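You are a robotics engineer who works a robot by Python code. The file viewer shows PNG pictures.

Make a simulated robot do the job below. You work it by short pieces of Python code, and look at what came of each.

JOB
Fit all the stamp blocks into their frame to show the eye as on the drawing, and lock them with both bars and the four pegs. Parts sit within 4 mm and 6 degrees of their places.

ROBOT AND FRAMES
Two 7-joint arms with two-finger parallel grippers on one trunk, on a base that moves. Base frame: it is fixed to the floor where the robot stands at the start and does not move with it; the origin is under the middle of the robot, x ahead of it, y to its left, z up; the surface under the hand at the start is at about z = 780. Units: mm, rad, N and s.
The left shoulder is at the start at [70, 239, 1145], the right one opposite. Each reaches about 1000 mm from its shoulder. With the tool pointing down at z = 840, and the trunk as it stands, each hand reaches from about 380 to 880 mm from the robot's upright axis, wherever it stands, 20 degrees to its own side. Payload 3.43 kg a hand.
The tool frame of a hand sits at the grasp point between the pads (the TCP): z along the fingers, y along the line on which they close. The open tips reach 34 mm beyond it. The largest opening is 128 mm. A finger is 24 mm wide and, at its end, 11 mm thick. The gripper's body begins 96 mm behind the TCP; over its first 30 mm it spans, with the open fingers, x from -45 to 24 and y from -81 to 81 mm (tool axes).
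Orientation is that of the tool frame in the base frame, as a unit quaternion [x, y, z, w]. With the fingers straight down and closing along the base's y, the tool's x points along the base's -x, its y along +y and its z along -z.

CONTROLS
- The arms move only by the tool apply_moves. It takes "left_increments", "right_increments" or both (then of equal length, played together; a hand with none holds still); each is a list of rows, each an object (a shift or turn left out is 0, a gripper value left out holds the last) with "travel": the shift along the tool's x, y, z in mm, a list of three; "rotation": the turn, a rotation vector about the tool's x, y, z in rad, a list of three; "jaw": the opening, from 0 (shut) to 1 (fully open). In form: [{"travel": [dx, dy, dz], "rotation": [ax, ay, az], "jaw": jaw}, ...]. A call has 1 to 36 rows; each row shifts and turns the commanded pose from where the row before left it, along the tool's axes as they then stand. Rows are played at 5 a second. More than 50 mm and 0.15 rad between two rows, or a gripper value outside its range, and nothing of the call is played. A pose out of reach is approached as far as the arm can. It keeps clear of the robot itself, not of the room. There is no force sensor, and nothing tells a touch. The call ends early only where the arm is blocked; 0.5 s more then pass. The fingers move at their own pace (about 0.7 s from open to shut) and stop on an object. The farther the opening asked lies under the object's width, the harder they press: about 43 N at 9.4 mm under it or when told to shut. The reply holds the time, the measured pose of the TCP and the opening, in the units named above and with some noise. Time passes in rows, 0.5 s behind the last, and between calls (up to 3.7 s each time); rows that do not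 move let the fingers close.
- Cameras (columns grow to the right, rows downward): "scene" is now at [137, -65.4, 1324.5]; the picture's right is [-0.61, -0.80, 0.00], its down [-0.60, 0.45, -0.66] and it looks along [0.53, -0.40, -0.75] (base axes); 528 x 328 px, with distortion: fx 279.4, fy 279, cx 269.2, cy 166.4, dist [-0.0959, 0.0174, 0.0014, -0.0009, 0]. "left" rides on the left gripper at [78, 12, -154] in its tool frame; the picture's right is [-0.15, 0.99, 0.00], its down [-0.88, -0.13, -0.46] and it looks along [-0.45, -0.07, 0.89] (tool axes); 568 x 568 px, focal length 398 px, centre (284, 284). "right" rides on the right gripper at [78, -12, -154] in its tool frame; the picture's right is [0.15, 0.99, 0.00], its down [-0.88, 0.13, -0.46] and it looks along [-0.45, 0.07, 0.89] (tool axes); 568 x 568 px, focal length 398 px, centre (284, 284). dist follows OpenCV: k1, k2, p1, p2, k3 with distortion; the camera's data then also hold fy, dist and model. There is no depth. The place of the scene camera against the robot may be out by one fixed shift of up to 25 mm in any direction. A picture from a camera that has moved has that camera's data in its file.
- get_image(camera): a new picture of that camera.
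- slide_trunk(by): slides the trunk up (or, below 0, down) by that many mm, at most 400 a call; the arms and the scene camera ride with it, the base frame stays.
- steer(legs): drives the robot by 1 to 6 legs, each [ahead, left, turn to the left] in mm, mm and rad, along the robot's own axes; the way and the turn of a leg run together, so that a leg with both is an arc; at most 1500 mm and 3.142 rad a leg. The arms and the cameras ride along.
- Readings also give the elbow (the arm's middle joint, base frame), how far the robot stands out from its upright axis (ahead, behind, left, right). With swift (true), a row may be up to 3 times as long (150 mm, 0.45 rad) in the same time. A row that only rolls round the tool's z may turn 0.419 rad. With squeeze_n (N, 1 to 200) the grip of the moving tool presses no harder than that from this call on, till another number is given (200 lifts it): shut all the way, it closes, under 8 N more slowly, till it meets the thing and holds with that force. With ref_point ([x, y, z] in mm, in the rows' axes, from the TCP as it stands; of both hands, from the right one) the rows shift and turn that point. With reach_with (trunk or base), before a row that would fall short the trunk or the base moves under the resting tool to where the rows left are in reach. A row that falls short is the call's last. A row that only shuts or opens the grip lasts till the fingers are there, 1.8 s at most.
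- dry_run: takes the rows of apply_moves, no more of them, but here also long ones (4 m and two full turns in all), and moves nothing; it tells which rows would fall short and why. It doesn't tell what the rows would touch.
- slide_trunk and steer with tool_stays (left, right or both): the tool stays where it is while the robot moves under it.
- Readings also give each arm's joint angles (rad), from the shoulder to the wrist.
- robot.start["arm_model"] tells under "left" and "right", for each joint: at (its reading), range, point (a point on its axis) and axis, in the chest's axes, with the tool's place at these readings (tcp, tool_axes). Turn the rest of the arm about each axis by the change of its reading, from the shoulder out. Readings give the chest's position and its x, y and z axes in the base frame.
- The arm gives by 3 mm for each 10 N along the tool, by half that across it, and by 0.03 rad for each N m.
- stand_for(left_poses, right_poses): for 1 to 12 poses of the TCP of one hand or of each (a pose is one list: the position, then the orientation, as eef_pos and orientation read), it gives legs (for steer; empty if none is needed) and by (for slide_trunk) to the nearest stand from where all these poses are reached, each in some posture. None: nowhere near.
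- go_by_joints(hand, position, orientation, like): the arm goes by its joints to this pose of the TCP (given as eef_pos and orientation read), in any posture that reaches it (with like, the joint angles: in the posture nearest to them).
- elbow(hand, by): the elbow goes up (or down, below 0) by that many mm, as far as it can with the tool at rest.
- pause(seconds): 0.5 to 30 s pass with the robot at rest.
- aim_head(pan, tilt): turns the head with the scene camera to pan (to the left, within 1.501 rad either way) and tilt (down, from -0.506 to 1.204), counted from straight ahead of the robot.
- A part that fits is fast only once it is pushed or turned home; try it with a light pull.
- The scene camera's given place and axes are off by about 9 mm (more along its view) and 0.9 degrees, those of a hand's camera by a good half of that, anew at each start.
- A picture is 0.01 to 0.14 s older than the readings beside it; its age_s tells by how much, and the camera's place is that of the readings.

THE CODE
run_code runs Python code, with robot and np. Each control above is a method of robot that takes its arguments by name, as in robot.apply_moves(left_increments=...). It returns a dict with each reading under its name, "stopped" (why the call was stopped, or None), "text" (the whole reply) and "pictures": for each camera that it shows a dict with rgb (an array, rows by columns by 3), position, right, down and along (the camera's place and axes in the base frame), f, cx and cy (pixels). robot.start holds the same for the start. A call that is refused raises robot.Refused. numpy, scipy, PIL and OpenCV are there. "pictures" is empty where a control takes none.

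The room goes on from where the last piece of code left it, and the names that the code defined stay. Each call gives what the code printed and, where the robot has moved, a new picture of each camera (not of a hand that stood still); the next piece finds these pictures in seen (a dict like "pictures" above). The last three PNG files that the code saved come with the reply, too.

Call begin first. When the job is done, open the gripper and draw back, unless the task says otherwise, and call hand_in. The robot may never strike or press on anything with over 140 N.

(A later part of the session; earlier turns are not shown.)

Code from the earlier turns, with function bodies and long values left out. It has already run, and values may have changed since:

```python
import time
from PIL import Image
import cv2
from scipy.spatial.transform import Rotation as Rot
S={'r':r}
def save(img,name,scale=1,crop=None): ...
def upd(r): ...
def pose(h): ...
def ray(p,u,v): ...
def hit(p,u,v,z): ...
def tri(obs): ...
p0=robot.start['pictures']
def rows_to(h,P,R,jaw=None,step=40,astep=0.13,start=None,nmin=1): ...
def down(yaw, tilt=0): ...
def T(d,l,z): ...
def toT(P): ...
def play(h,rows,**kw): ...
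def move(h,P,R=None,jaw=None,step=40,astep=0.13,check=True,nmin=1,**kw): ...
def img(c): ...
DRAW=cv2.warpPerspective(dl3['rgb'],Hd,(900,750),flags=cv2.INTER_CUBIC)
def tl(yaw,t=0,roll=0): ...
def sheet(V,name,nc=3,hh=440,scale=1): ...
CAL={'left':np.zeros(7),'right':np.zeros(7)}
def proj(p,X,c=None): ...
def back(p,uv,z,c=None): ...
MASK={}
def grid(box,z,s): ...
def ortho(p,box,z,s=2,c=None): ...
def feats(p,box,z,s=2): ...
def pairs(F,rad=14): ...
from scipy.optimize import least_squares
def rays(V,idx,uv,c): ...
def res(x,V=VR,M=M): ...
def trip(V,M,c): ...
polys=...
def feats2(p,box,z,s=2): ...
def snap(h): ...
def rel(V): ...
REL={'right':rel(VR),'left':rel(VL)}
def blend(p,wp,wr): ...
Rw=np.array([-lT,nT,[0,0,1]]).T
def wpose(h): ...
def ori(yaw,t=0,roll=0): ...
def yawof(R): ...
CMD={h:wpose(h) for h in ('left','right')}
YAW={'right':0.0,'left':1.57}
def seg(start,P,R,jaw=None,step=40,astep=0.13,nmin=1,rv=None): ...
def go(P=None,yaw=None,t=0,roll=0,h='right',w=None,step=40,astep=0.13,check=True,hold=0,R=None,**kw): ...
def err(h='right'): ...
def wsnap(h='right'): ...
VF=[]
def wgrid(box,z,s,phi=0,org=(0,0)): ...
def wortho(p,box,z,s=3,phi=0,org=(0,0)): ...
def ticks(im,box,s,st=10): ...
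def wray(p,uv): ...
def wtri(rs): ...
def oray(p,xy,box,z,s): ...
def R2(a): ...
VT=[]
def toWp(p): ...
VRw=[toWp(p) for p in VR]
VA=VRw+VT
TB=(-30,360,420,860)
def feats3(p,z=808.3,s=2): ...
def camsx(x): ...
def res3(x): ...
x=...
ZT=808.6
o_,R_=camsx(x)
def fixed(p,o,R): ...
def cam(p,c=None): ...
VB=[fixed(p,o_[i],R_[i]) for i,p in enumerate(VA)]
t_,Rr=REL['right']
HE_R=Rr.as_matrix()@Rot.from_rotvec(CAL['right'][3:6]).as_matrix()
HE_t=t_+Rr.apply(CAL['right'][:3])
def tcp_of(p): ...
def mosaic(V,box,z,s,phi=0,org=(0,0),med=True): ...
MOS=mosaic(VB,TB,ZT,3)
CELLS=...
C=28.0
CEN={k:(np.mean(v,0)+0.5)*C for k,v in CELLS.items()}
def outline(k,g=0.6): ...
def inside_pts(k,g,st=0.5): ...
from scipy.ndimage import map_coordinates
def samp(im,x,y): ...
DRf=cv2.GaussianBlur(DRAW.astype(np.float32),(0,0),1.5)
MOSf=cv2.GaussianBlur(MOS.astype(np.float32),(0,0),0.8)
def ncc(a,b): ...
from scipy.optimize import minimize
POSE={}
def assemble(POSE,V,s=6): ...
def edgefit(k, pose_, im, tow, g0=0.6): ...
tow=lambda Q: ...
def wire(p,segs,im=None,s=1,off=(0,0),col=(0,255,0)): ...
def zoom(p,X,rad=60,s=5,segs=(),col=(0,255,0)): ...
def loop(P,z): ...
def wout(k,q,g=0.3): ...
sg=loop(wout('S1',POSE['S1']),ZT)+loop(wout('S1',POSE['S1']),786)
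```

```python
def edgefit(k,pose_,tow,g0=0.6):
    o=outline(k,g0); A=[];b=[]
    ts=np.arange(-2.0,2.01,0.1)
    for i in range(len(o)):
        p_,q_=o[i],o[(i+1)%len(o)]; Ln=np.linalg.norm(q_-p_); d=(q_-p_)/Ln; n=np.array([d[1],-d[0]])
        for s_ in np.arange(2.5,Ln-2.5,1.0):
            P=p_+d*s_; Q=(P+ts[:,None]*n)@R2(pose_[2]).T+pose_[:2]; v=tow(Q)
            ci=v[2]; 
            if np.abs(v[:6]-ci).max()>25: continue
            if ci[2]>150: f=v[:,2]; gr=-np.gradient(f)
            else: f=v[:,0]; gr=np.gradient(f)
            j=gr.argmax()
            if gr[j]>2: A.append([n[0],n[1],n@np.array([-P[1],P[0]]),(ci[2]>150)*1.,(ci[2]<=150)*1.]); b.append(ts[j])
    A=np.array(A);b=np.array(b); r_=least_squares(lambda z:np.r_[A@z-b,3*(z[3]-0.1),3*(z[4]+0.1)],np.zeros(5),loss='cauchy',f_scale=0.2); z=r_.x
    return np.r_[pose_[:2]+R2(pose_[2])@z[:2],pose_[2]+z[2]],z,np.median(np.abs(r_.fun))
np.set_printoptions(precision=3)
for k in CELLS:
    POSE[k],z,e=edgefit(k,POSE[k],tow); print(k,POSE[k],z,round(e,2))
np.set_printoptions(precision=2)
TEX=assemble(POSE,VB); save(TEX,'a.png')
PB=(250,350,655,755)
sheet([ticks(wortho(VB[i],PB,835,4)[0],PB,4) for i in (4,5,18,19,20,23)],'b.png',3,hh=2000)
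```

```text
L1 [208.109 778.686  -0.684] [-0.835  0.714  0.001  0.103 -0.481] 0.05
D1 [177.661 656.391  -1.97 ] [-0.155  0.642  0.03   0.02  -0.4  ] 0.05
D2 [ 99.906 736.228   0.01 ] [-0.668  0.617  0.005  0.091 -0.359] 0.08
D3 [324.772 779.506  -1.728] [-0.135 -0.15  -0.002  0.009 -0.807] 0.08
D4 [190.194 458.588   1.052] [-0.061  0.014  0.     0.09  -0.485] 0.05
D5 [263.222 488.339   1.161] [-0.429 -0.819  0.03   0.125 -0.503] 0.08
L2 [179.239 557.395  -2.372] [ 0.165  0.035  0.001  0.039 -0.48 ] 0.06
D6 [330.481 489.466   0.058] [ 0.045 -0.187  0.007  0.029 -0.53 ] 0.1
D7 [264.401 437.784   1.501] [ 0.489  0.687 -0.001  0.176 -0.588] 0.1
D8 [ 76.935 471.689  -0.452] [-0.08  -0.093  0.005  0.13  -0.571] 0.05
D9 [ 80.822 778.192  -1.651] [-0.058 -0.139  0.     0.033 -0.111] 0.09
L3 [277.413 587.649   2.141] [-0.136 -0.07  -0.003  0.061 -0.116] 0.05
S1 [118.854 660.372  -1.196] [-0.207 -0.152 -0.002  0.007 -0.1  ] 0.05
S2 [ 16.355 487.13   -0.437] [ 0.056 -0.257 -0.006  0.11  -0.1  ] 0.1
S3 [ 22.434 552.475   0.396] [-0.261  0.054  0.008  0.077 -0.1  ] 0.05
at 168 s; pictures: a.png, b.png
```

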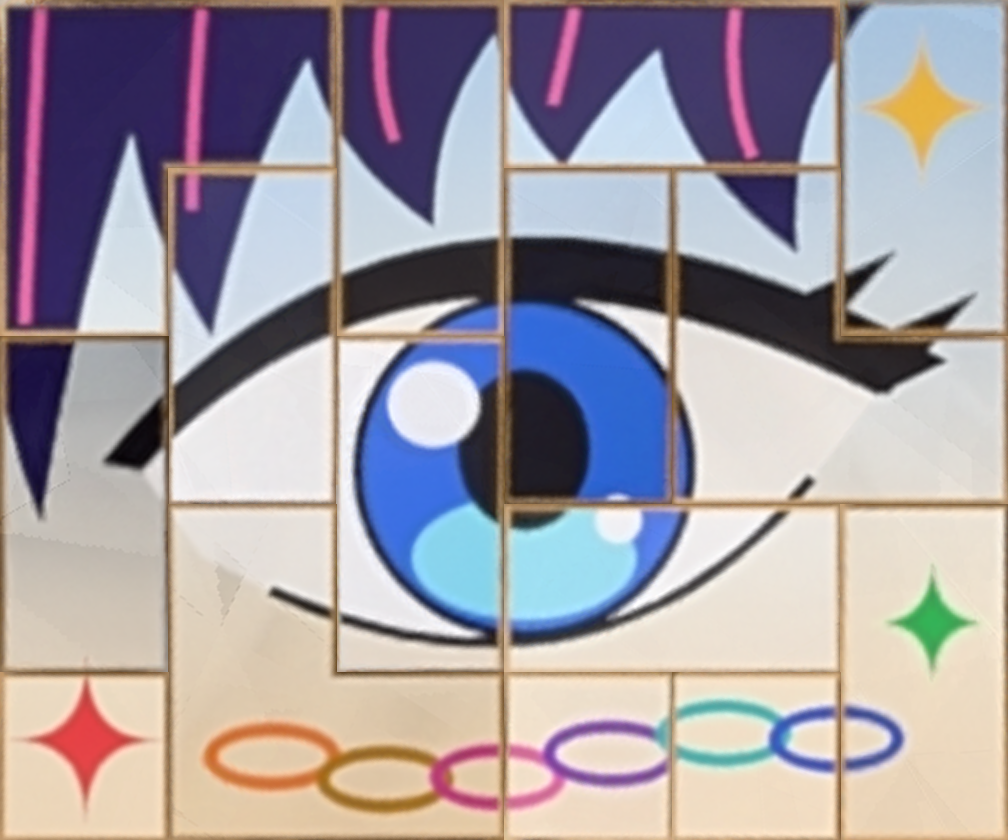

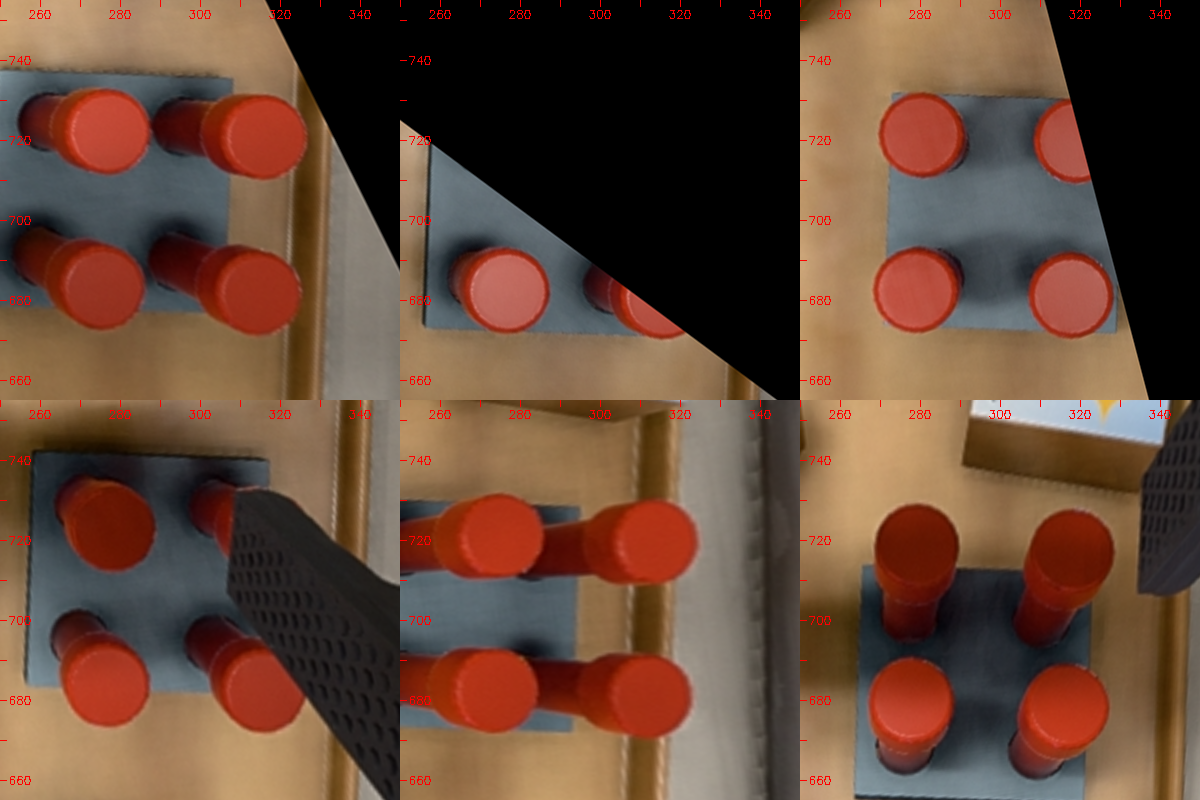

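```python
go([-140,700,900],0.06,hold=1)
FG=[]
for w in (60,34,27,0):
    go(w=w,hold=5); FG.append(wsnap()); print(FG[-1]['w'])
def tproj(X):
    Y=(np.asarray(X,float)-HE_t)@HE_R; return 283.5+397.8*Y[...,:2]/Y[...,2:]
def fdraw(p,s=3,box=(130,150,430,450)):
    im=cv2.resize(np.clip(p['rgb'][box[1]:box[3],box[0]:box[2]].astype(float)**0.7*5.3,0,255).astype(np.uint8),None,fx=s,fy=s,interpolation=cv2.INTER_CUBIC)
    for sg_ in (-1,1):
        y=sg_*p['w']/2
        for A,B in [((12,y,34),(-12,y,34)),((12,y,34),(12,y,-60)),((-12,y,34),(-12,y,-60)),((12,y,34),(12,y+sg_*11,34)),((12,y+sg_*11,34),(12,y+sg_*11,0))]:
            u=(tproj([A,B])-box[:2]+0.5)*s-0.5; cv2.line(im,tuple(np.round(u[0]*16).astype(int)),tuple(np.round(u[1]*16).astype(int)),(0,255,0),1,cv2.LINE_AA,4)
    return im
sheet([fdraw(FG[0]),fdraw(FG[2])],'a.png',2,hh=2000)
BB=(300,460,420,820)
sheet([ticks(wortho(VB[i],BB,860,2)[0],BB,2) for i in (2,3,7,16,20,23,24)]+[ticks(wortho(dict(p0['right'],hand='right',**{k:Rw.T@p0['right'][k] for k in ('position','right','down','along')}),BB,860,2)[0],BB,2)],'b.png',8,hh=2000,scale=0.8)
```

```text
60.0
33.7
27.0
0.0
at 178 s; pictures: scene, right, a.png
```

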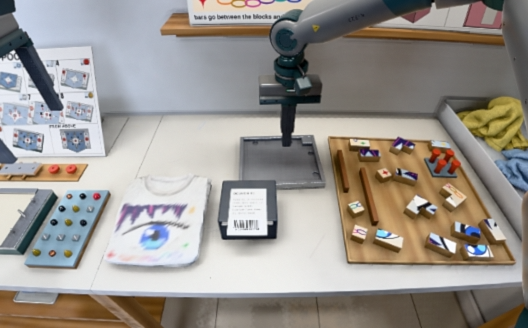

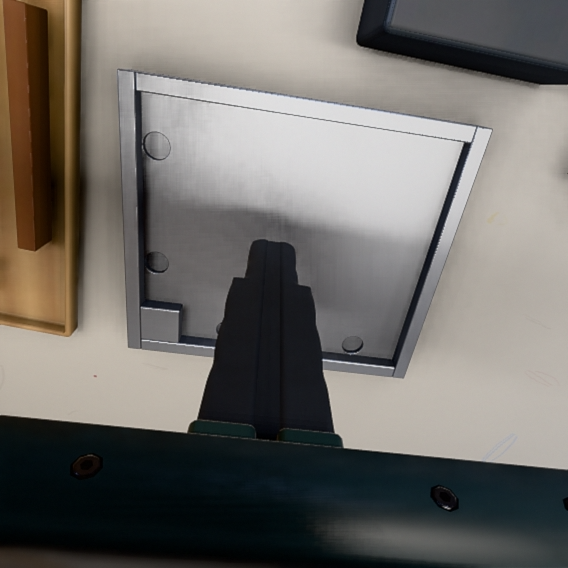

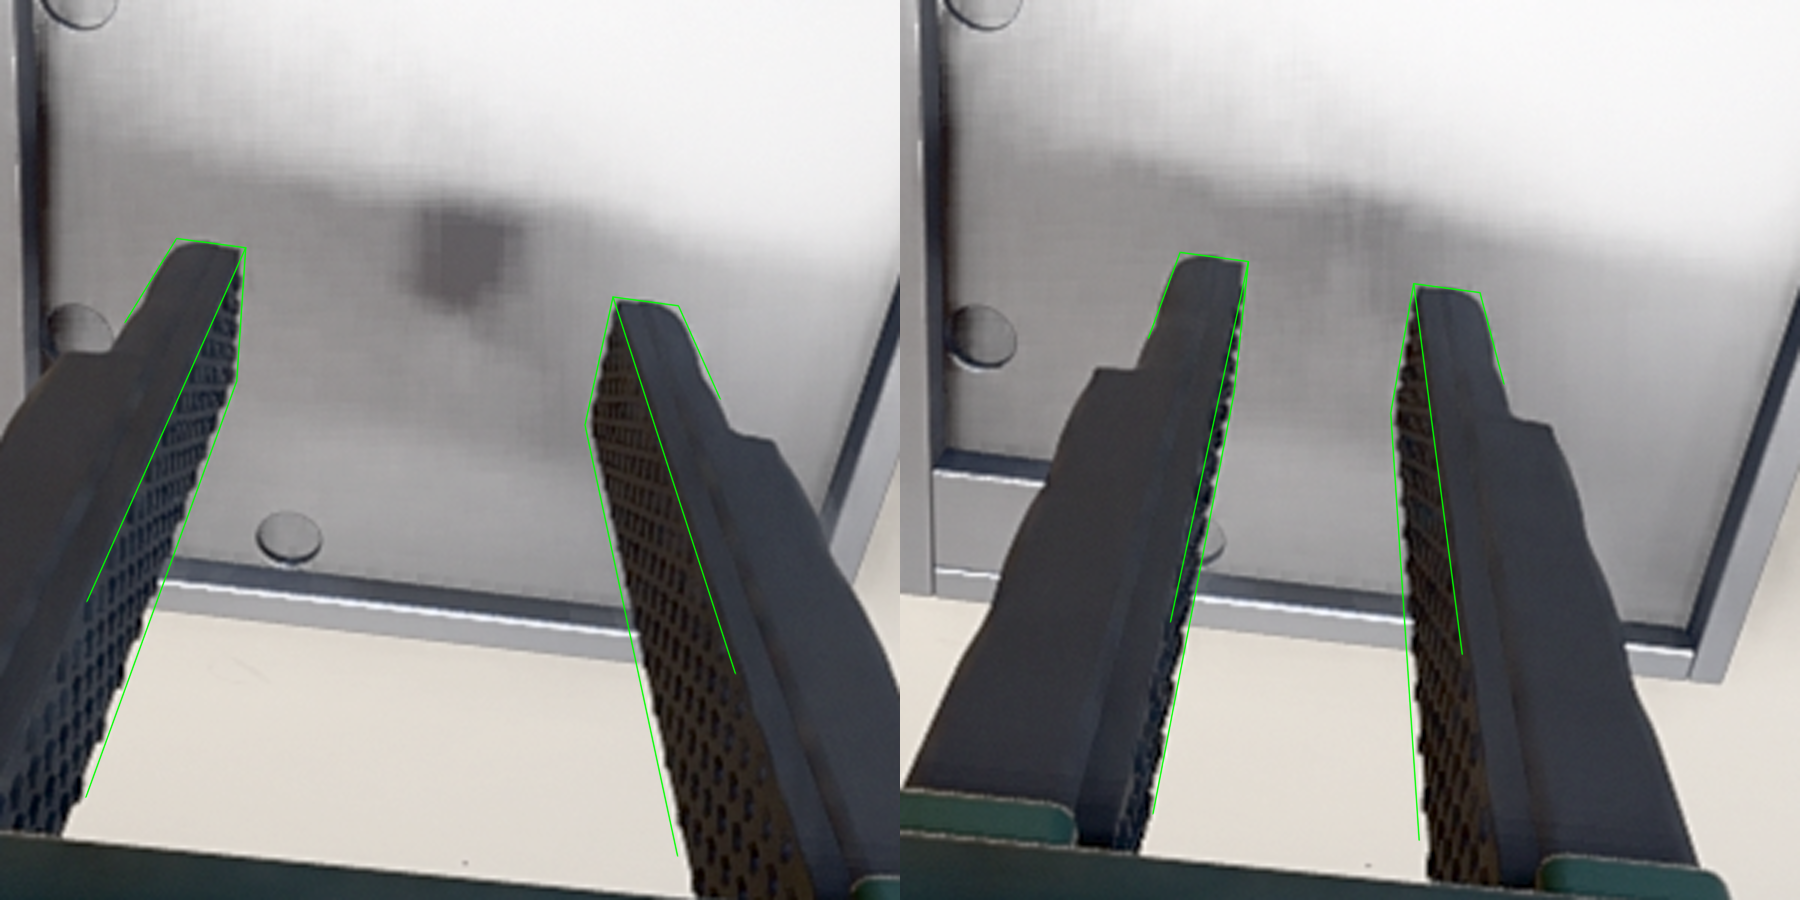

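View /workdir/runs/start0/b.png

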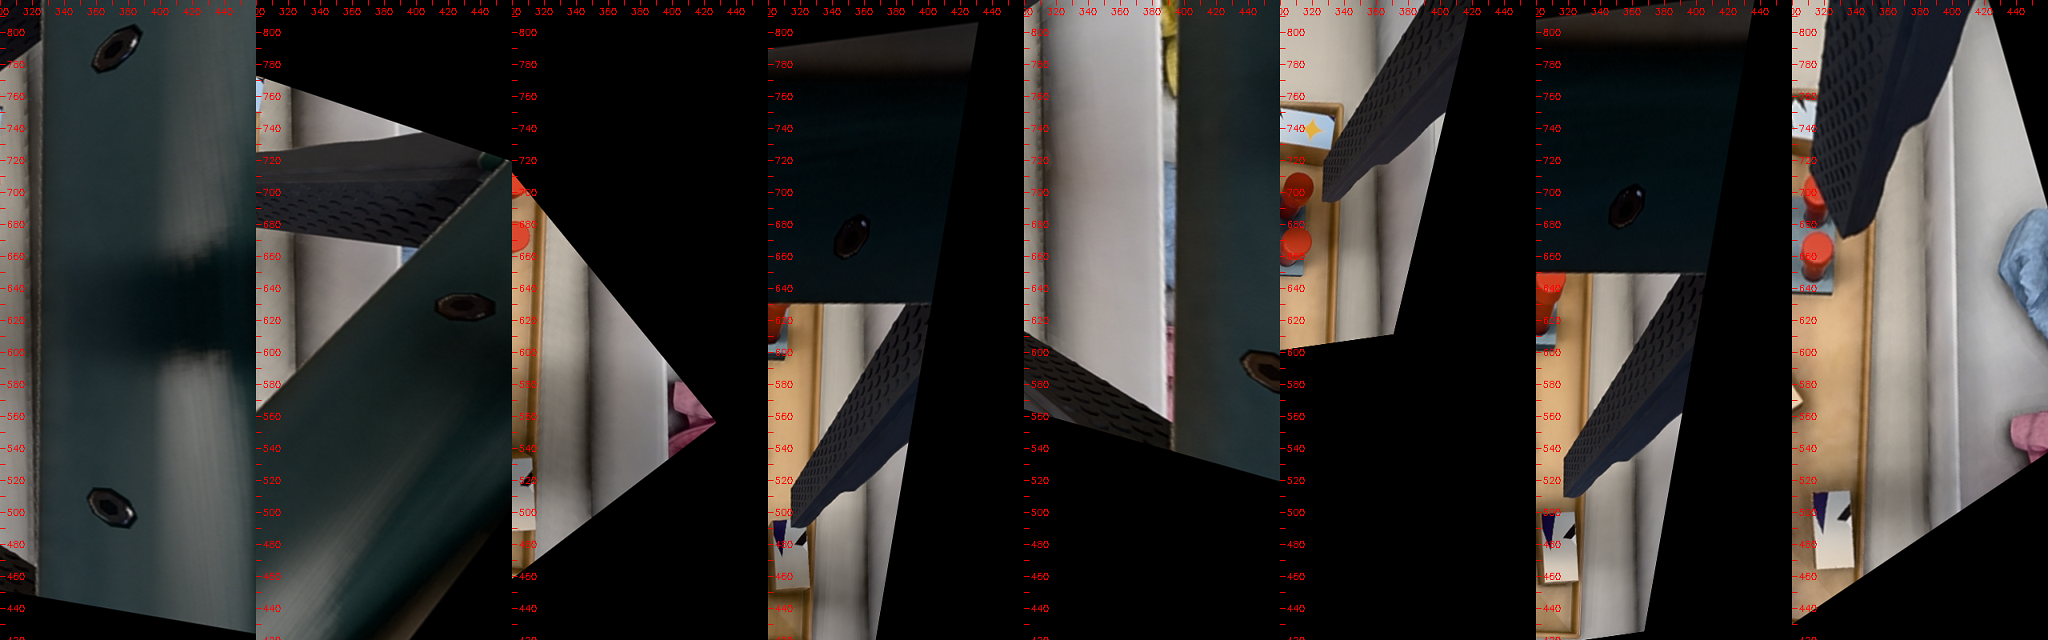

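```python
def fmask(w,grow=2):
    m=np.full((568,568),255,np.uint8)
    for sg_ in (-1,1):
        for (z0,z1,t0,t1) in [(34,-3,11,11.5),(-3,-100,18,27)]:
            P=[(x,sg_*(w/2+y),z) for z,t in ((z0,t0),(z1,t1)) for x in (-12.3,12.3) for y in (0,t)]
            cv2.fillConvexPoly(m,cv2.convexHull(np.round(tproj(P)).astype(np.int32)),0)
    cv2.fillPoly(m,[np.array([(0,408),(568,460),(568,568),(0,568)])],0)
    m[:2]=0;m[:,:2]=0;m[:,-2:]=0
    return cv2.erode(m,np.ones((2*grow+1,2*grow+1),np.uint8))
_ws=wsnap
def wsnap(h='right'):
    p=_ws(h)
    if h=='right': p['mask']=fmask(p['w'])
    ALL.append(p); return p
ALL=[]
for p in FG+VF: p['mask']=fmask(p['w'])
FR=np.array([-243.9,628.1,0.0616]); ZW=798.4
def f2w(uv,F_=None):
    F_=FR if F_ is None else F_; return np.asarray(uv,float)@R2(F_[2]).T+F_[:2]
def w2f(ab): return (np.asarray(ab,float)-FR[:2])@R2(FR[2])
def fortho(p,z,box=(-20,220,-20,190),s=4): return wortho(p,box,z,s,FR[2],FR[:2])
def profile(p,axis,c,lo,hi,z,rng=3):
    ts=np.arange(-rng,rng+.01,0.1); ss=np.arange(lo,hi,0.5); A,B=np.meshgrid(c+ts,ss)
    uv=np.stack([A,B] if axis==0 else [B,A],-1); X=np.concatenate([f2w(uv),np.full(A.shape+(1,),z)],-1); q=proj(p,X).astype(np.float32)
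    g=cv2.remap(cv2.cvtColor(p['rgb'],cv2.COLOR_RGB2GRAY).astype(np.float32),q[...,0],q[...,1],cv2.INTER_CUBIC); m=cv2.remap(p['mask'],q[...,0],q[...,1],cv2.INTER_NEAREST)
    ok=(m>0).all(1)
    return ts,(g[ok].mean(0) if ok.sum()>0.5*len(ss) else None)
rowsim=[]
for p in VF+FG[-1:]:
    rr=[]
    for axis,c,lo,hi in [(0,-4.7,5,40),(0,-4.7,120,165),(0,203.3,45,100),(0,170.3,146,168),(1,-4.7,5,50),(1,-4.7,150,195),(1,175,50,120),(1,142.5,174,196)]:
        ts,g=profile(p,axis,c,lo,hi,ZW,9); rr.append(np.r_[g if g is not None else np.zeros(len(ts)),np.zeros(5)])
    rowsim.append(np.tile(np.concatenate(rr),(40,1)))
im=np.repeat(np.vstack(rowsim)[...,None],3,2).clip(0,255).astype(np.uint8)
for j in range(8):
    for t in ((-4.7,4.7) if j not in (3,7) else (0,)):
        xx=int(round(j*186+90+t*10))
        for i in range(9): im[i*40:i*40+12,xx]=(255,0,0)
save(im,'a.png',1.2)
```

```text
at 178 s; pictures: a.png
```

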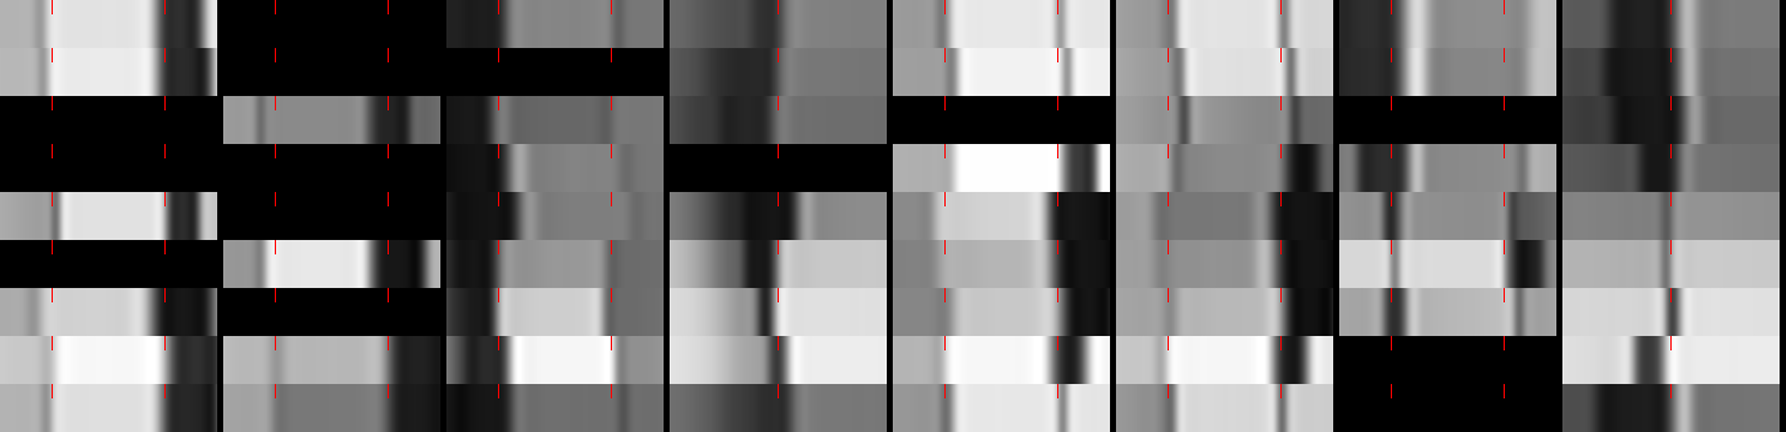

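```python
from scipy.ndimage import gaussian_filter1d
FR=np.r_[f2w([-0.1,0.5]),FR[2]]
WI,HI=198.8,170.5
def frame_fit(p,excl=None,verbose=False):
    A=[];b=[]
    for axis,c,L in [(0,-5,HI),(0,WI+5,HI),(1,-5,WI),(1,HI+5,WI)]:
        for lo in np.arange(2,L-20,20):
            if excl is not None and excl(axis,c,lo): continue
            ts,g=profile(p,axis,c,lo,lo+20,ZW,9)
            if g is None: continue
            gr=np.sqrt(gaussian_filter1d(np.gradient(g)**2,3)); 
            flat=np.array([np.mean(np.abs(np.gradient(g))[90+d-32:90+d+33]) for d in range(-30,31)])
            ds=np.arange(-30,31); sc=np.sqrt(gr[90+ds-46]*gr[90+ds+46])
            j=sc.argmax()
            if sc[j]<1.0 or flat[j]>0.5*sc[j]: continue
            s_=lo+10
            A.append([1,0,-(s_-85)] if axis==0 else [0,1,s_-100]); b.append(ds[j]*0.1)
    if len(b)<3: return None
    A=np.array(A,float);b=np.array(b)
    r_=least_squares(lambda z:np.r_[A@(z*[1,1,.01])-b,z*[.1,.1,.5]],np.zeros(3),loss='cauchy',f_scale=0.3); z=r_.x*[1,1,.01]
    if verbose: print(np.c_[A,b].T)
    F_=np.r_[f2w(np.array([100,85])+z[:2]),FR[2]+z[2]]; F_[:2]-=R2(F_[2])@[100,85]
    return F_,z,(int(A[:,0].sum()),int(A[:,1].sum())),np.median(np.abs(r_.fun[:-3]))
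zs=[]
for p in VF+FG: 
    o=frame_fit(p); print(o[1]*[1,1,1000],o[2:]); zs.append(o[1])
print(np.mean(zs[:9],0))
TEXf=TEX.astype(np.float32)
LP={k:inside_pts(k,1.2,0.5) for k in CELLS}
def texs(k,sig):
    # texture blurred inside the piece only
    o=outline(k,1.1); m=np.zeros(TEX.shape[:2],np.float32); cv2.fillPoly(m,[np.round(np.c_[(o[:,0]+CEN[k][0])*6,(140-o[:,1]-CEN[k][1])*6]).astype(np.int32)],1)
    t=cv2.GaussianBlur(TEXf*m[...,None],(0,0),sig*6)/(cv2.GaussianBlur(m,(0,0),sig*6)[...,None]+1e-6)
    L=LP[k]+CEN[k]; return samp(t,L[:,0]*6,(140-L[:,1])*6)
TX={k:texs(k,0.15) for k in CELLS}
def track(p,k,q0,z,rng=3,arng=0.06,fitz=False,edge=True):
    im=cv2.GaussianBlur(p['rgb'].astype(np.float32),(0,0),0.6); mk=p.get('mask',MASK[p['hand']])
    def uvof(q,L): 
        W_=L@R2(q[2]).T+q[:2]; return proj(p,np.c_[W_,np.full(len(L),q[3] if len(q)>3 else z)]).astype(np.float32)
    def get(im,uv,it=cv2.INTER_LINEAR): 
        n=len(uv); pad=(-n)%100; u=np.vstack([uv,np.zeros((pad,2),np.float32)]).reshape(-1,100,2); o=cv2.remap(im,u[...,0],u[...,1],it); return o.reshape(n+pad,-1)[:n]
    q0=np.array(q0,float); L=LP[k];Tt=TX[k]
    # border samples (inside / outside)
    o=outline(k,0.6); Pi=[];Po=[]
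    for i in range(len(o)):
        a,b=o[i],o[(i+1)%len(o)]; Ln=np.linalg.norm(b-a); d=(b-a)/Ln; n=np.array([d[1],-d[0]])
        for s_ in np.arange(1.5,Ln-1.5,1.): Pi.append(a+d*s_-n*0.45); Po.append(a+d*s_+n*0.45)
    Pi=np.array(Pi);Po=np.array(Po)
    mke=cv2.erode(mk,np.ones((5,5),np.uint8))
    def prep(q):
        ok=get(mke,uvof(q,L),cv2.INTER_NEAREST)[:,0]>0; oke=get(mke,uvof(q,Po),cv2.INTER_NEAREST)[:,0]>0
        return ok,oke
    ok,oke=prep(q0)
    if ok.mean()<0.2: return None
    def tsc(q,st=1):
        v=get(im,uvof(q,L[ok][::st])); t=Tt[ok][::st]; X=np.c_[t,np.ones(len(t)),L[ok][::st]/30]
        cf=np.linalg.solve(X.T@X+np.eye(6)*1e-3,X.T@v); return ncc(t,v),np.sqrt(((X@cf-v)**2).mean())/ (v.std(0).mean()+1e-6)
    def esc(q):
        if oke.sum()<5: return 0
        vi=get(im,uvof(q,Pi[oke]));vo=get(im,uvof(q,Po[oke])); br=vi[:,2]>0.6*np.percentile(vi[:,2],90)
        br&=vi[:,2]>0.55*vi[:,0]
        return (((vi[:,2]-vo[:,2])/(vi[:,2]+vo[:,2]+20))*br).mean()
    best=None
    for da in np.arange(-rng,rng+.01,1.):
        for db in np.arange(-rng,rng+.01,1.):
            for dt in np.arange(-arng,arng+1e-6,0.04) if arng>0 else [0]:
                q=q0+[da,db,dt]; s_=tsc(q,7)[0]
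                if best is None or s_>best[0]: best=(s_,q)
    q=best[1]; ok,oke=prep(q)
    scl=np.array([1,1,1/25.]+([2.] if fitz else [])); 
    if fitz: q=np.r_[q,z]
    f=lambda y:tsc(q+y*scl,2)[1]-(0.6*esc(q+y*scl) if edge else 0)
    n=len(q); r_=minimize(f,np.zeros(n),method='Nelder-Mead',options={'initial_simplex':np.vstack([np.zeros(n),np.eye(n)*0.6]),'xatol':0.02,'fatol':1e-4})
    q=q+r_.x*scl
    return q,round(tsc(q)[0],3),round(ok.mean(),2)
t0=time.time(); np.set_printoptions(precision=3)
for k in CELLS:
    e=[]
    for p in VB[17:]:
        o=track(p,k,POSE[k]+[1,-1,0.02],ZT,rng=2,arng=0.04)
        if o is not None and o[2]>0.5: e.append(np.r_[o[0]-POSE[k],o[1]])
    print(k,len(e),np.mean(e,0),np.std(e,0))
print(time.time()-t0); np.set_printoptions(precision=2)
```

```text
[-0.11  0.55 -0.09] ((10, 18), np.float64(0.14589626667556482))
[-0.11  0.7   0.78] ((7, 18), np.float64(0.06773729584399137))
[-0.86  1.35 -0.72] ((14, 14), np.float64(0.22101248774366516))
[ 0.59  0.39 -3.34] ((8, 15), np.float64(0.2160736597793403))
[ 1.21 -0.66  0.51] ((12, 13), np.float64(0.2581986140477557))
[-0.64 -0.75 -0.45] ((9, 18), np.float64(0.08594204066935918))
[-0.8   0.14  0.  ] ((13, 17), np.float64(0.0998587274693819))
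[ 0.34 -0.56 -0.8 ] ((16, 14), np.float64(0.20449184000083637))
[0.46 0.82 0.96] ((11, 15), np.float64(0.149000859159452))
[0.52 0.81 0.08] ((14, 12), np.float64(0.17798274846937207))
[0.36 0.36 1.08] ((16, 11), np.float64(0.11702887206344748))
[ 0.38  0.27 -0.15] ((16, 11), np.float64(0.13604761350878597))
[ 0.01  0.22 -0.  ]
L1 6 [0.005 0.001 0.    0.99 ] [0.066 0.044 0.    0.004]
D1 9 [ 0.001 -0.005  0.     0.99 ] [0.049 0.034 0.001 0.006]
D2 7 [-0.008  0.009 -0.     0.99 ] [0.036 0.061 0.001 0.006]
D3 3 [ 0.082 -0.091 -0.001  0.978] [0.058 0.051 0.002 0.014]
D4 3 [-0.009  0.031  0.003  0.987] [0.043 0.068 0.004 0.008]
D5 1 [0.012 0.044 0.001 0.967] [0. 0. 0. 0.]
L2 3 [-0.006  0.02  -0.     0.994] [0.066 0.062 0.001 0.002]
D6 1 [ 0.154 -0.059  0.004  0.97 ] [0. 0. 0. 0.]
D7 1 [-0.023 -0.173 -0.002  0.995] [0. 0. 0. 0.]
D8 3 [0.281 0.019 0.005 0.95 ] [0.323 0.136 0.006 0.049]
D9 5 [0.095 0.013 0.001 0.869] [0.193 0.146 0.005 0.138]
L3 2 [-0.04   0.072 -0.     0.925] [0.004 0.049 0.    0.047]
S1 8 [-0.027 -0.017 -0.002  0.969] [0.034 0.021 0.004 0.041]
S2 2 [-0.009  0.03   0.001  0.974] [0.077 0.089 0.002 0.007]
S3 5 [0.073 0.037 0.001 0.968] [0.07  0.051 0.004 0.017]
24.893106698989868
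at 178 s; pictures: none, as the robot has not moved
```

```python
FR=np.r_[f2w([0,0.2]),FR[2]]
ZF=788.4; ZB=ZF+22.1
TGT={k:CEN[k]+0.9 for k in CELLS}
# rim height: consistency of the rim's profile between views
for z in (790,793,796,799):
    box=(-15,25,640,690); ims=[wortho(VB[i],box,z,4)[0] for i in (17,21,26,0,12)]
    save(np.hstack(ims),f'r{z}.png')
save(np.vstack([np.array(Image.open(f'r{z}.png')) for z in (790,793,796,799)]),'a.png')
def cellpt(k,cs): return (np.mean(cs,0)+0.5)*C-CEN[k]
# grip: (cells at the grip centre, axis 0 = left/right, 1 = near/far, width)
GR={'S1':([(0,0)],0,27.2),'D6':([(0,1),(0,2)],0,27.2),'L3':([(1,0),(1,1)],1,55.2),'D4':([(1,3)],0,27.2),'L1':([(0,4),(1,4)],0,55.2),'S2':([(3,0)],1,27.2),'S3':([(4,0)],1,27.2),
'D7':([(2,1),(2,2)],0,27.2),'D8':([(3,1),(4,1)],1,27.2),'D9':([(5,0),(5,1)],0,27.2),'D1':([(2,3),(2,4)],0,27.2),'D5':([(3,2),(3,3)],0,27.2),'L2':([(4,2),(5,2)],0,55.2),'D2':([(3,4),(4,4)],1,27.2),'D3':([(5,3),(5,4)],0,27.2)}
def fingers(c,yaw,w):
    return [np.array([(s*w/2,-12),(s*(w/2+11),-12),(s*(w/2+11),12),(s*w/2,12)])@R2(yaw).T+c for s in (-1,1)]
im=MOS.copy()
for k,(cs,ax,w) in GR.items():
    c=R2(POSE[k][2])@cellpt(k,cs)+POSE[k][:2]
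    for f_ in fingers(c,POSE[k][2]+ax*np.pi/2,w+8):
        cv2.polylines(im,[np.round(np.c_[(f_[:,0]-TB[0])*3,(TB[3]-f_[:,1])*3]).astype(np.int32)],True,(0,255,0),2)
save(im,'b.png',0.8)
ZH=ZT+34+14; ZG=ZT+34-9; ZTR=900
def hover_pick(k,rel,extra=9):
    cs,ax,w=GR[k]; gp=cellpt(k,cs); q=POSE[k]
    yaw=q[2]+rel
    while yaw>0.45: yaw-=2*np.pi
    while yaw<-5.3: yaw+=2*np.pi
    c=R2(q[2])@gp+q[:2]
    if CMD['right'][0][2]<ZTR-1: go(np.r_[CMD['right'][0][:2],ZTR])
    go(np.r_[c,ZTR],yaw,w=w+extra)
    go(np.r_[c,ZH],hold=2)
    S['pick']=(k,rel,gp)
    return align_pick()
def align_pick(n=3):
    k,rel,gp=S['pick']
    for it in range(n):
        p=wsnap(); o=track(p,k,POSE[k],ZT); q=o[0]; P,R=tcp_of(p)
        tip=P+R.apply([0,0,29]); e=R2(q[2])@gp+q[:2]-tip[:2]; ea=(q[2]+rel-yawof(R)+np.pi)%(2*np.pi)-np.pi
        print('align',k,o,'e',e,round(ea,3),'z',round(P[2],1))
        if (np.abs(e).max()<0.5 and abs(ea)<0.012) or it==n-1: break
        go(CMD['right'][0]+np.r_[e,0],YAW['right']+ea,hold=2)
    return p
p=hover_pick('S1',0)
```

```text
align S1 (array([118.55, 652.72,  -1.26]), np.float32(-0.089), np.float64(1.0)) e [-2.41 -6.98] -0.06 z 856.3
align S1 (array([122.97, 671.49,  -2.76]), np.float32(-0.266), np.float64(0.79)) e [ 4.94 18.31] -1.5 z 856.2
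align S1 (array([116.42, 668.58,  -1.64]), np.float32(0.271), np.float64(0.75)) e [-6.82 -3.16] 1.12 z 856.7
at 186 s; pictures: scene, right, r799.png, a.png, b.png
```

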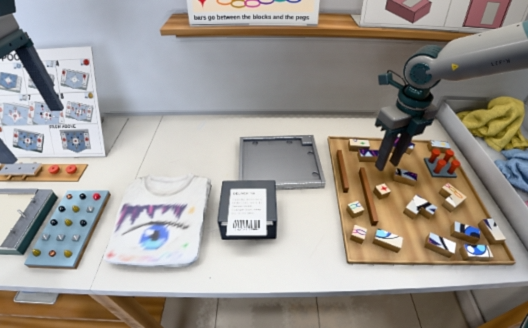

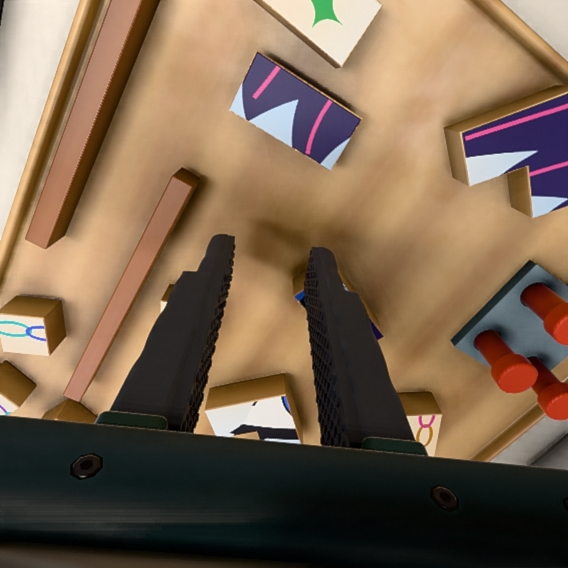

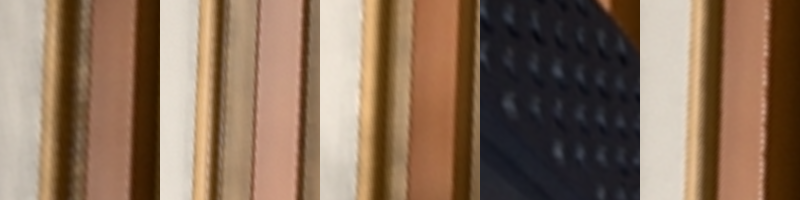

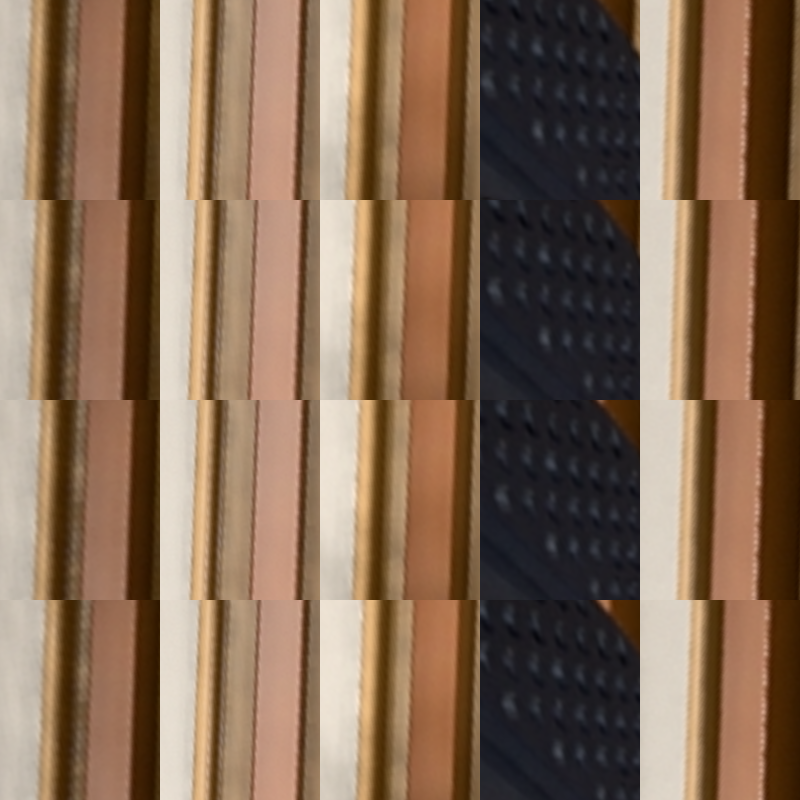

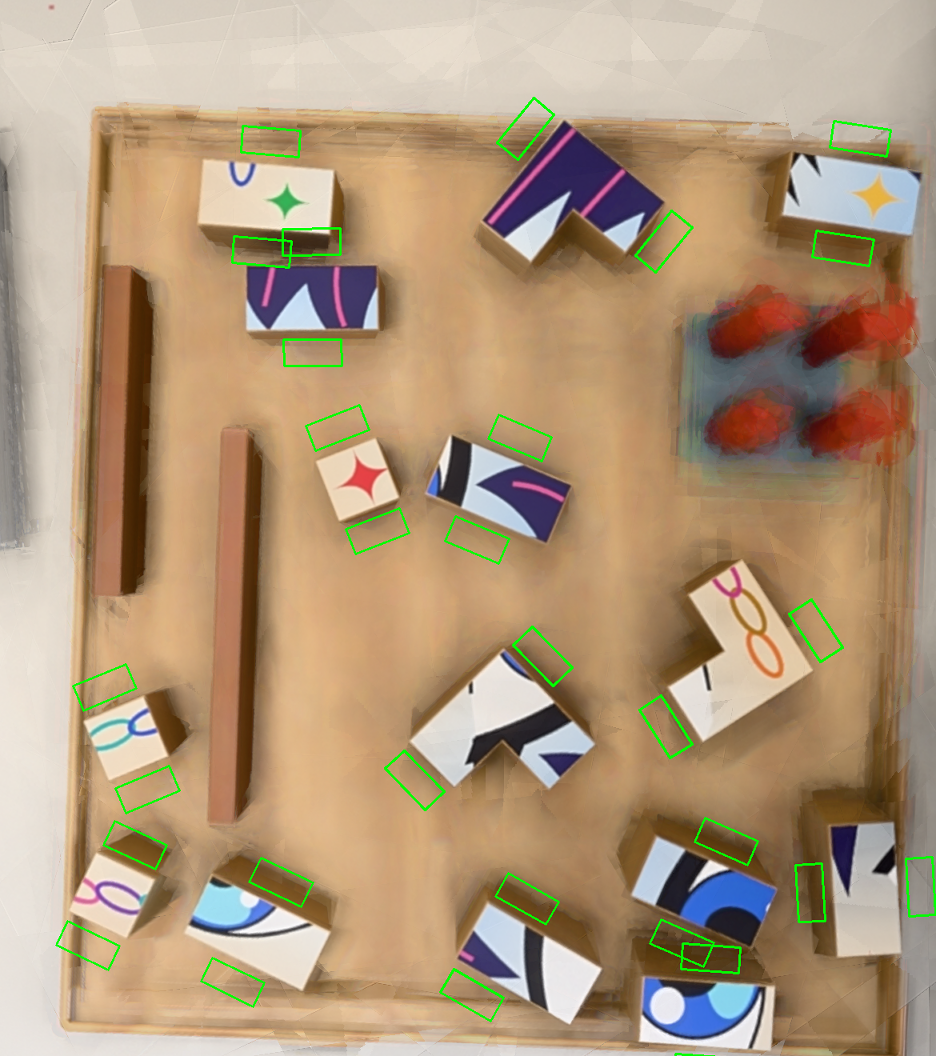

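```python
ims=[]
for p in ALL[-3:]:
    im=p['rgb'].copy(); wire(p,loop(wout('S1',POSE['S1']),ZT)+loop(wout('D1',POSE['D1']),ZT),im); ims.append(im); print(p['tcp'],yawof(p['Rt']),p['cmd'][0],tcp_of(p)[0])
sheet(ims,'a.png',3)
```

```text
[120.82 660.21 856.7 ] -1.2031415868311968 [118.85 660.37 856.6 ] [120.87 659.6  856.28]
[118.05 653.69 856.3 ] -1.2612486904358053 [116.45 653.39 856.6 ] [117.98 653.18 856.19]
[122.85 672.47 856.7 ] -2.757574663303549 [121.39 671.7  856.6 ] [123.27 671.73 856.74]
at 186 s; pictures: a.png
```

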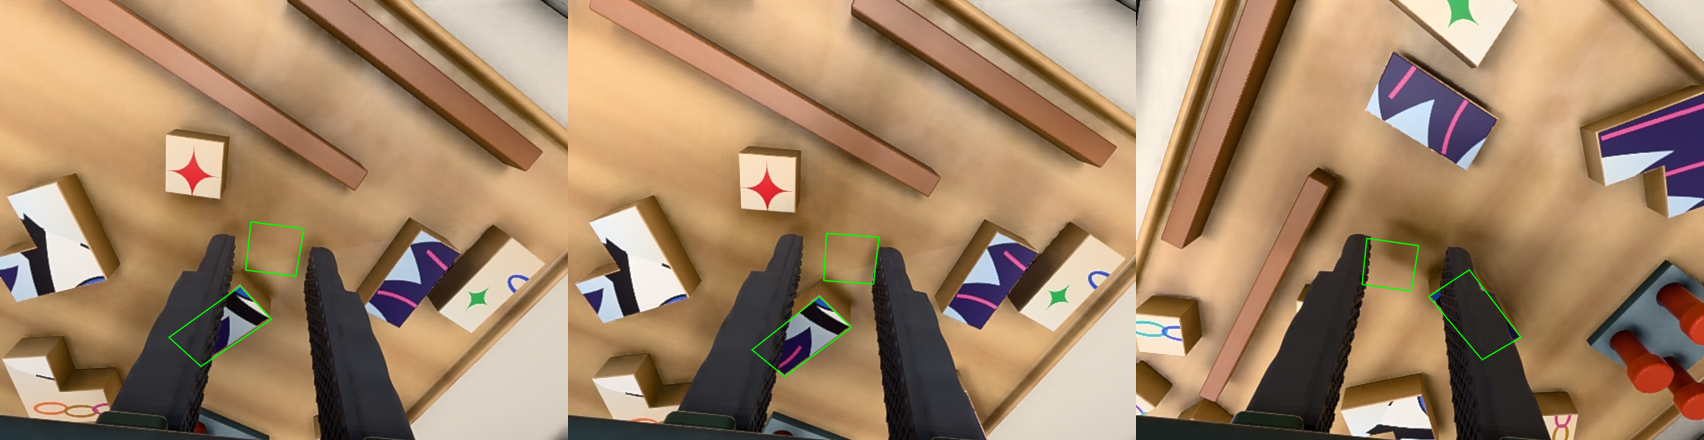

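```python
def find(p,k,box=TB,z=None):
    z=ZT if z is None else z
    im,m=wortho(p,box,z,1); im=cv2.GaussianBlur(im.astype(np.float32),(0,0),0.7); best=[]
    L=inside_pts(k,1.0,1.0); uv=L+CEN[k]; t=samp(cv2.GaussianBlur(TEXf,(0,0),3),uv[:,0]*6,(140-uv[:,1])*6)
    for a in np.arange(-np.pi,np.pi,0.07):
        Q=np.round(L@R2(a).T).astype(int); r_=np.abs(Q).max(); tp=np.zeros((2*r_+1,2*r_+1,3),np.float32); mk=np.zeros(tp.shape,np.float32)
        tp[r_-Q[:,1],r_+Q[:,0]]=t; mk[r_-Q[:,1],r_+Q[:,0]]=1
        sc=np.nan_to_num(cv2.matchTemplate(im,tp,cv2.TM_CCOEFF_NORMED,mask=mk),nan=-1,posinf=-1,neginf=-1); sc[sc>1.001]=-1; j=np.unravel_index(sc.argmax(),sc.shape)
        best.append((sc[j],box[0]+j[1]+r_,box[3]-j[0]-r_,a))
    b=max(best); return b[0],np.array(b[1:])
def survey(p,ks,z,P_=None,**kw):
    P_=POSE if P_ is None else P_; out={}
    for k in ks:
        o=track(p,k,P_[k],z,**kw)
        if o is not None: out[k]=o; print(k,o[0]-P_[k],o[1:])
    return out
def align_pick(n=3):
    k,rel,gp=S['pick']
    for it in range(n):
        p=wsnap(); o=track(p,k,POSE[k],ZT)
        if o is None or o[1]<0.85 or np.abs(o[0]-POSE[k])[:2].max()>4 or abs(o[0][2]-POSE[k][2])>0.08: print(o); raise RuntimeError('block not where expected')
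        q=o[0]; P,R=tcp_of(p)
        tip=P+R.apply([0,0,29]); e=R2(q[2])@gp+q[:2]-tip[:2]; ea=(q[2]+rel-yawof(R)+np.pi)%(2*np.pi)-np.pi
        print('align',k,o,'e',e,round(ea,3),'z',round(P[2],1))
        if (np.abs(e).max()<0.5 and abs(ea)<0.012) or it==n-1: break
        go(CMD['right'][0]+np.r_[e,0],YAW['right']+ea,hold=2)
    return p
go(np.r_[CMD['right'][0][:2],920]); go([170,620,980],-1.57,-0.25,w=128,hold=2)
p=wsnap(); sc,q=find(p,'S1'); print(sc,q); POSE_old=dict(POSE); POSE['S1']=track(p,'S1',q,ZT)[0]
survey(p,CELLS,ZT); print(POSE['S1'])
save(ticks(wortho(p,TB,ZT,2)[0],TB,2),'a.png')
```

```text
0.9758917 [101.   607.    -1.18]
D1 [-0.06  0.21  0.  ] (np.float32(0.987), np.float64(1.0))
D2 [-0.06  0.24 -0.  ] (np.float32(0.99), np.float64(1.0))
D3 [-0.16  0.15  0.  ] (np.float32(0.966), np.float64(0.82))
D4 [-0.05  0.17 -0.  ] (np.float32(0.993), np.float64(0.46))
D5 [-0.05  0.24 -0.  ] (np.float32(0.985), np.float64(0.51))
L2 [-0.06  0.21  0.  ] (np.float32(0.975), np.float64(1.0))
D6 [-0.06  0.27 -0.  ] (np.float32(0.98), np.float64(1.0))
D8 [0.   0.18 0.  ] (np.float32(0.986), np.float64(1.0))
D9 [-0.12  0.16 -0.  ] (np.float32(0.976), np.float64(1.0))
L3 [-0.17  0.33 -0.  ] (np.float32(0.943), np.float64(1.0))
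S1 [-0.   -0.01  0.  ] (np.float32(0.986), np.float64(1.0))
S2 [-0.12  0.19 -0.  ] (np.float32(0.982), np.float64(0.74))
S3 [-0.02  0.23 -0.  ] (np.float32(0.977), np.float64(1.0))
[101.09 607.07  -1.2 ]
at 189 s; pictures: scene, right, a.png
```

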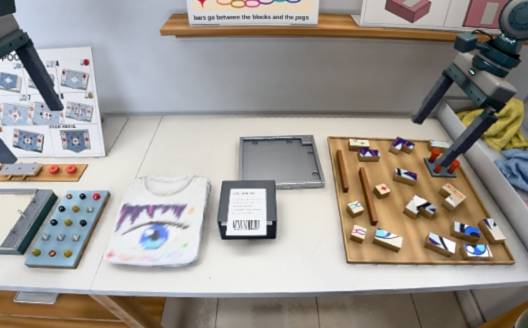

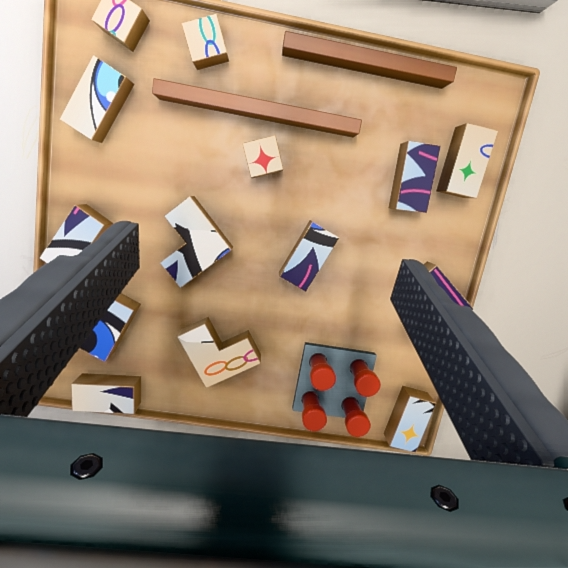

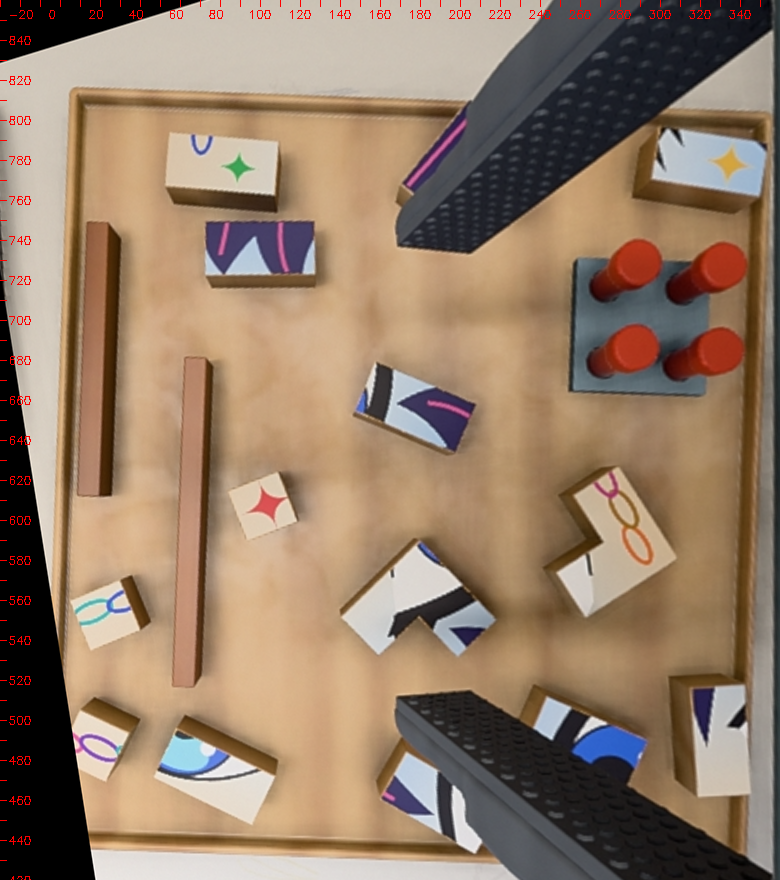

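```python
def grab(force=15,zg=None):
    zg=ZG if zg is None else zg
    dz=err()[0][2]
    go(np.r_[CMD['right'][0][:2],zg],step=12,hold=2)
    p=wsnap(); k=S['pick'][0]; o=track(p,k,POSE[k],ZT); print('down',o,tcp_of(p)[0])
    if o is None or o[1]<0.8 or np.abs(o[0]-POSE[k])[:2].max()>4: raise RuntimeError('block not where expected')
    go(w=0,hold=4,squeeze_n=force); print('width',S['r']['right_gripper_width'])
    p=wsnap(); o=track(p,k,o[0],ZT); P,R=tcp_of(p); 
    q=o[0]; S['inhand']=(R.inv().apply(np.r_[q[:2],ZT]-P),(q[2]-yawof(R)+np.pi)%(2*np.pi)-np.pi); print('gripped',o,S['inhand'])
    go(np.r_[CMD['right'][0][:2],zg+12],step=8); go(np.r_[CMD['right'][0][:2],ZTR],hold=1)
    return inhand()
def inhand(p=None,upd_=True):
    k=S['pick'][0]; p=wsnap() if p is None else p; P,R=tcp_of(p); t,a=S['inhand']; X=P+R.apply(t)
    o=track(p,k,np.r_[X[:2],yawof(R)+a],X[2],rng=2,arng=0.04); q=o[0]
    new=(R.inv().apply(np.r_[q[:2],X[2]]-P),(q[2]-yawof(R)+np.pi)%(2*np.pi)-np.pi); print('inhand',new,o[1:],'w',p['w'])
    if o[1]<0.8: raise RuntimeError('block lost')
    if upd_: S['inhand']=new
    return p
p=hover_pick('S1',0)
p=grab()
```

```text
align S1 (array([101.19, 606.37,  -1.19]), np.float32(0.979), np.float64(1.0)) e [-1.12  0.24] 0.006 z 856.8
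align S1 (array([101.37, 606.25,  -1.19]), np.float32(0.977), np.float64(1.0)) e [-0.38  0.11] -0.003 z 856.6
down (array([100.24, 606.06,  -1.2 ]), np.float32(0.949), np.float64(1.0)) [100.33 605.7  834.97]
width 27.1
gripped (array([101.28, 606.8 ,  -1.19]), np.float32(0.914), np.float64(0.81)) (array([ 0.57, -0.12, 26.85]), np.float64(0.002017715233639805))
inhand (array([ 0.52, -0.12, 26.85]), np.float64(-0.0018360451287309232)) (np.float32(0.921), np.float64(0.81)) w 27.1
at 197 s; pictures: scene, right
```

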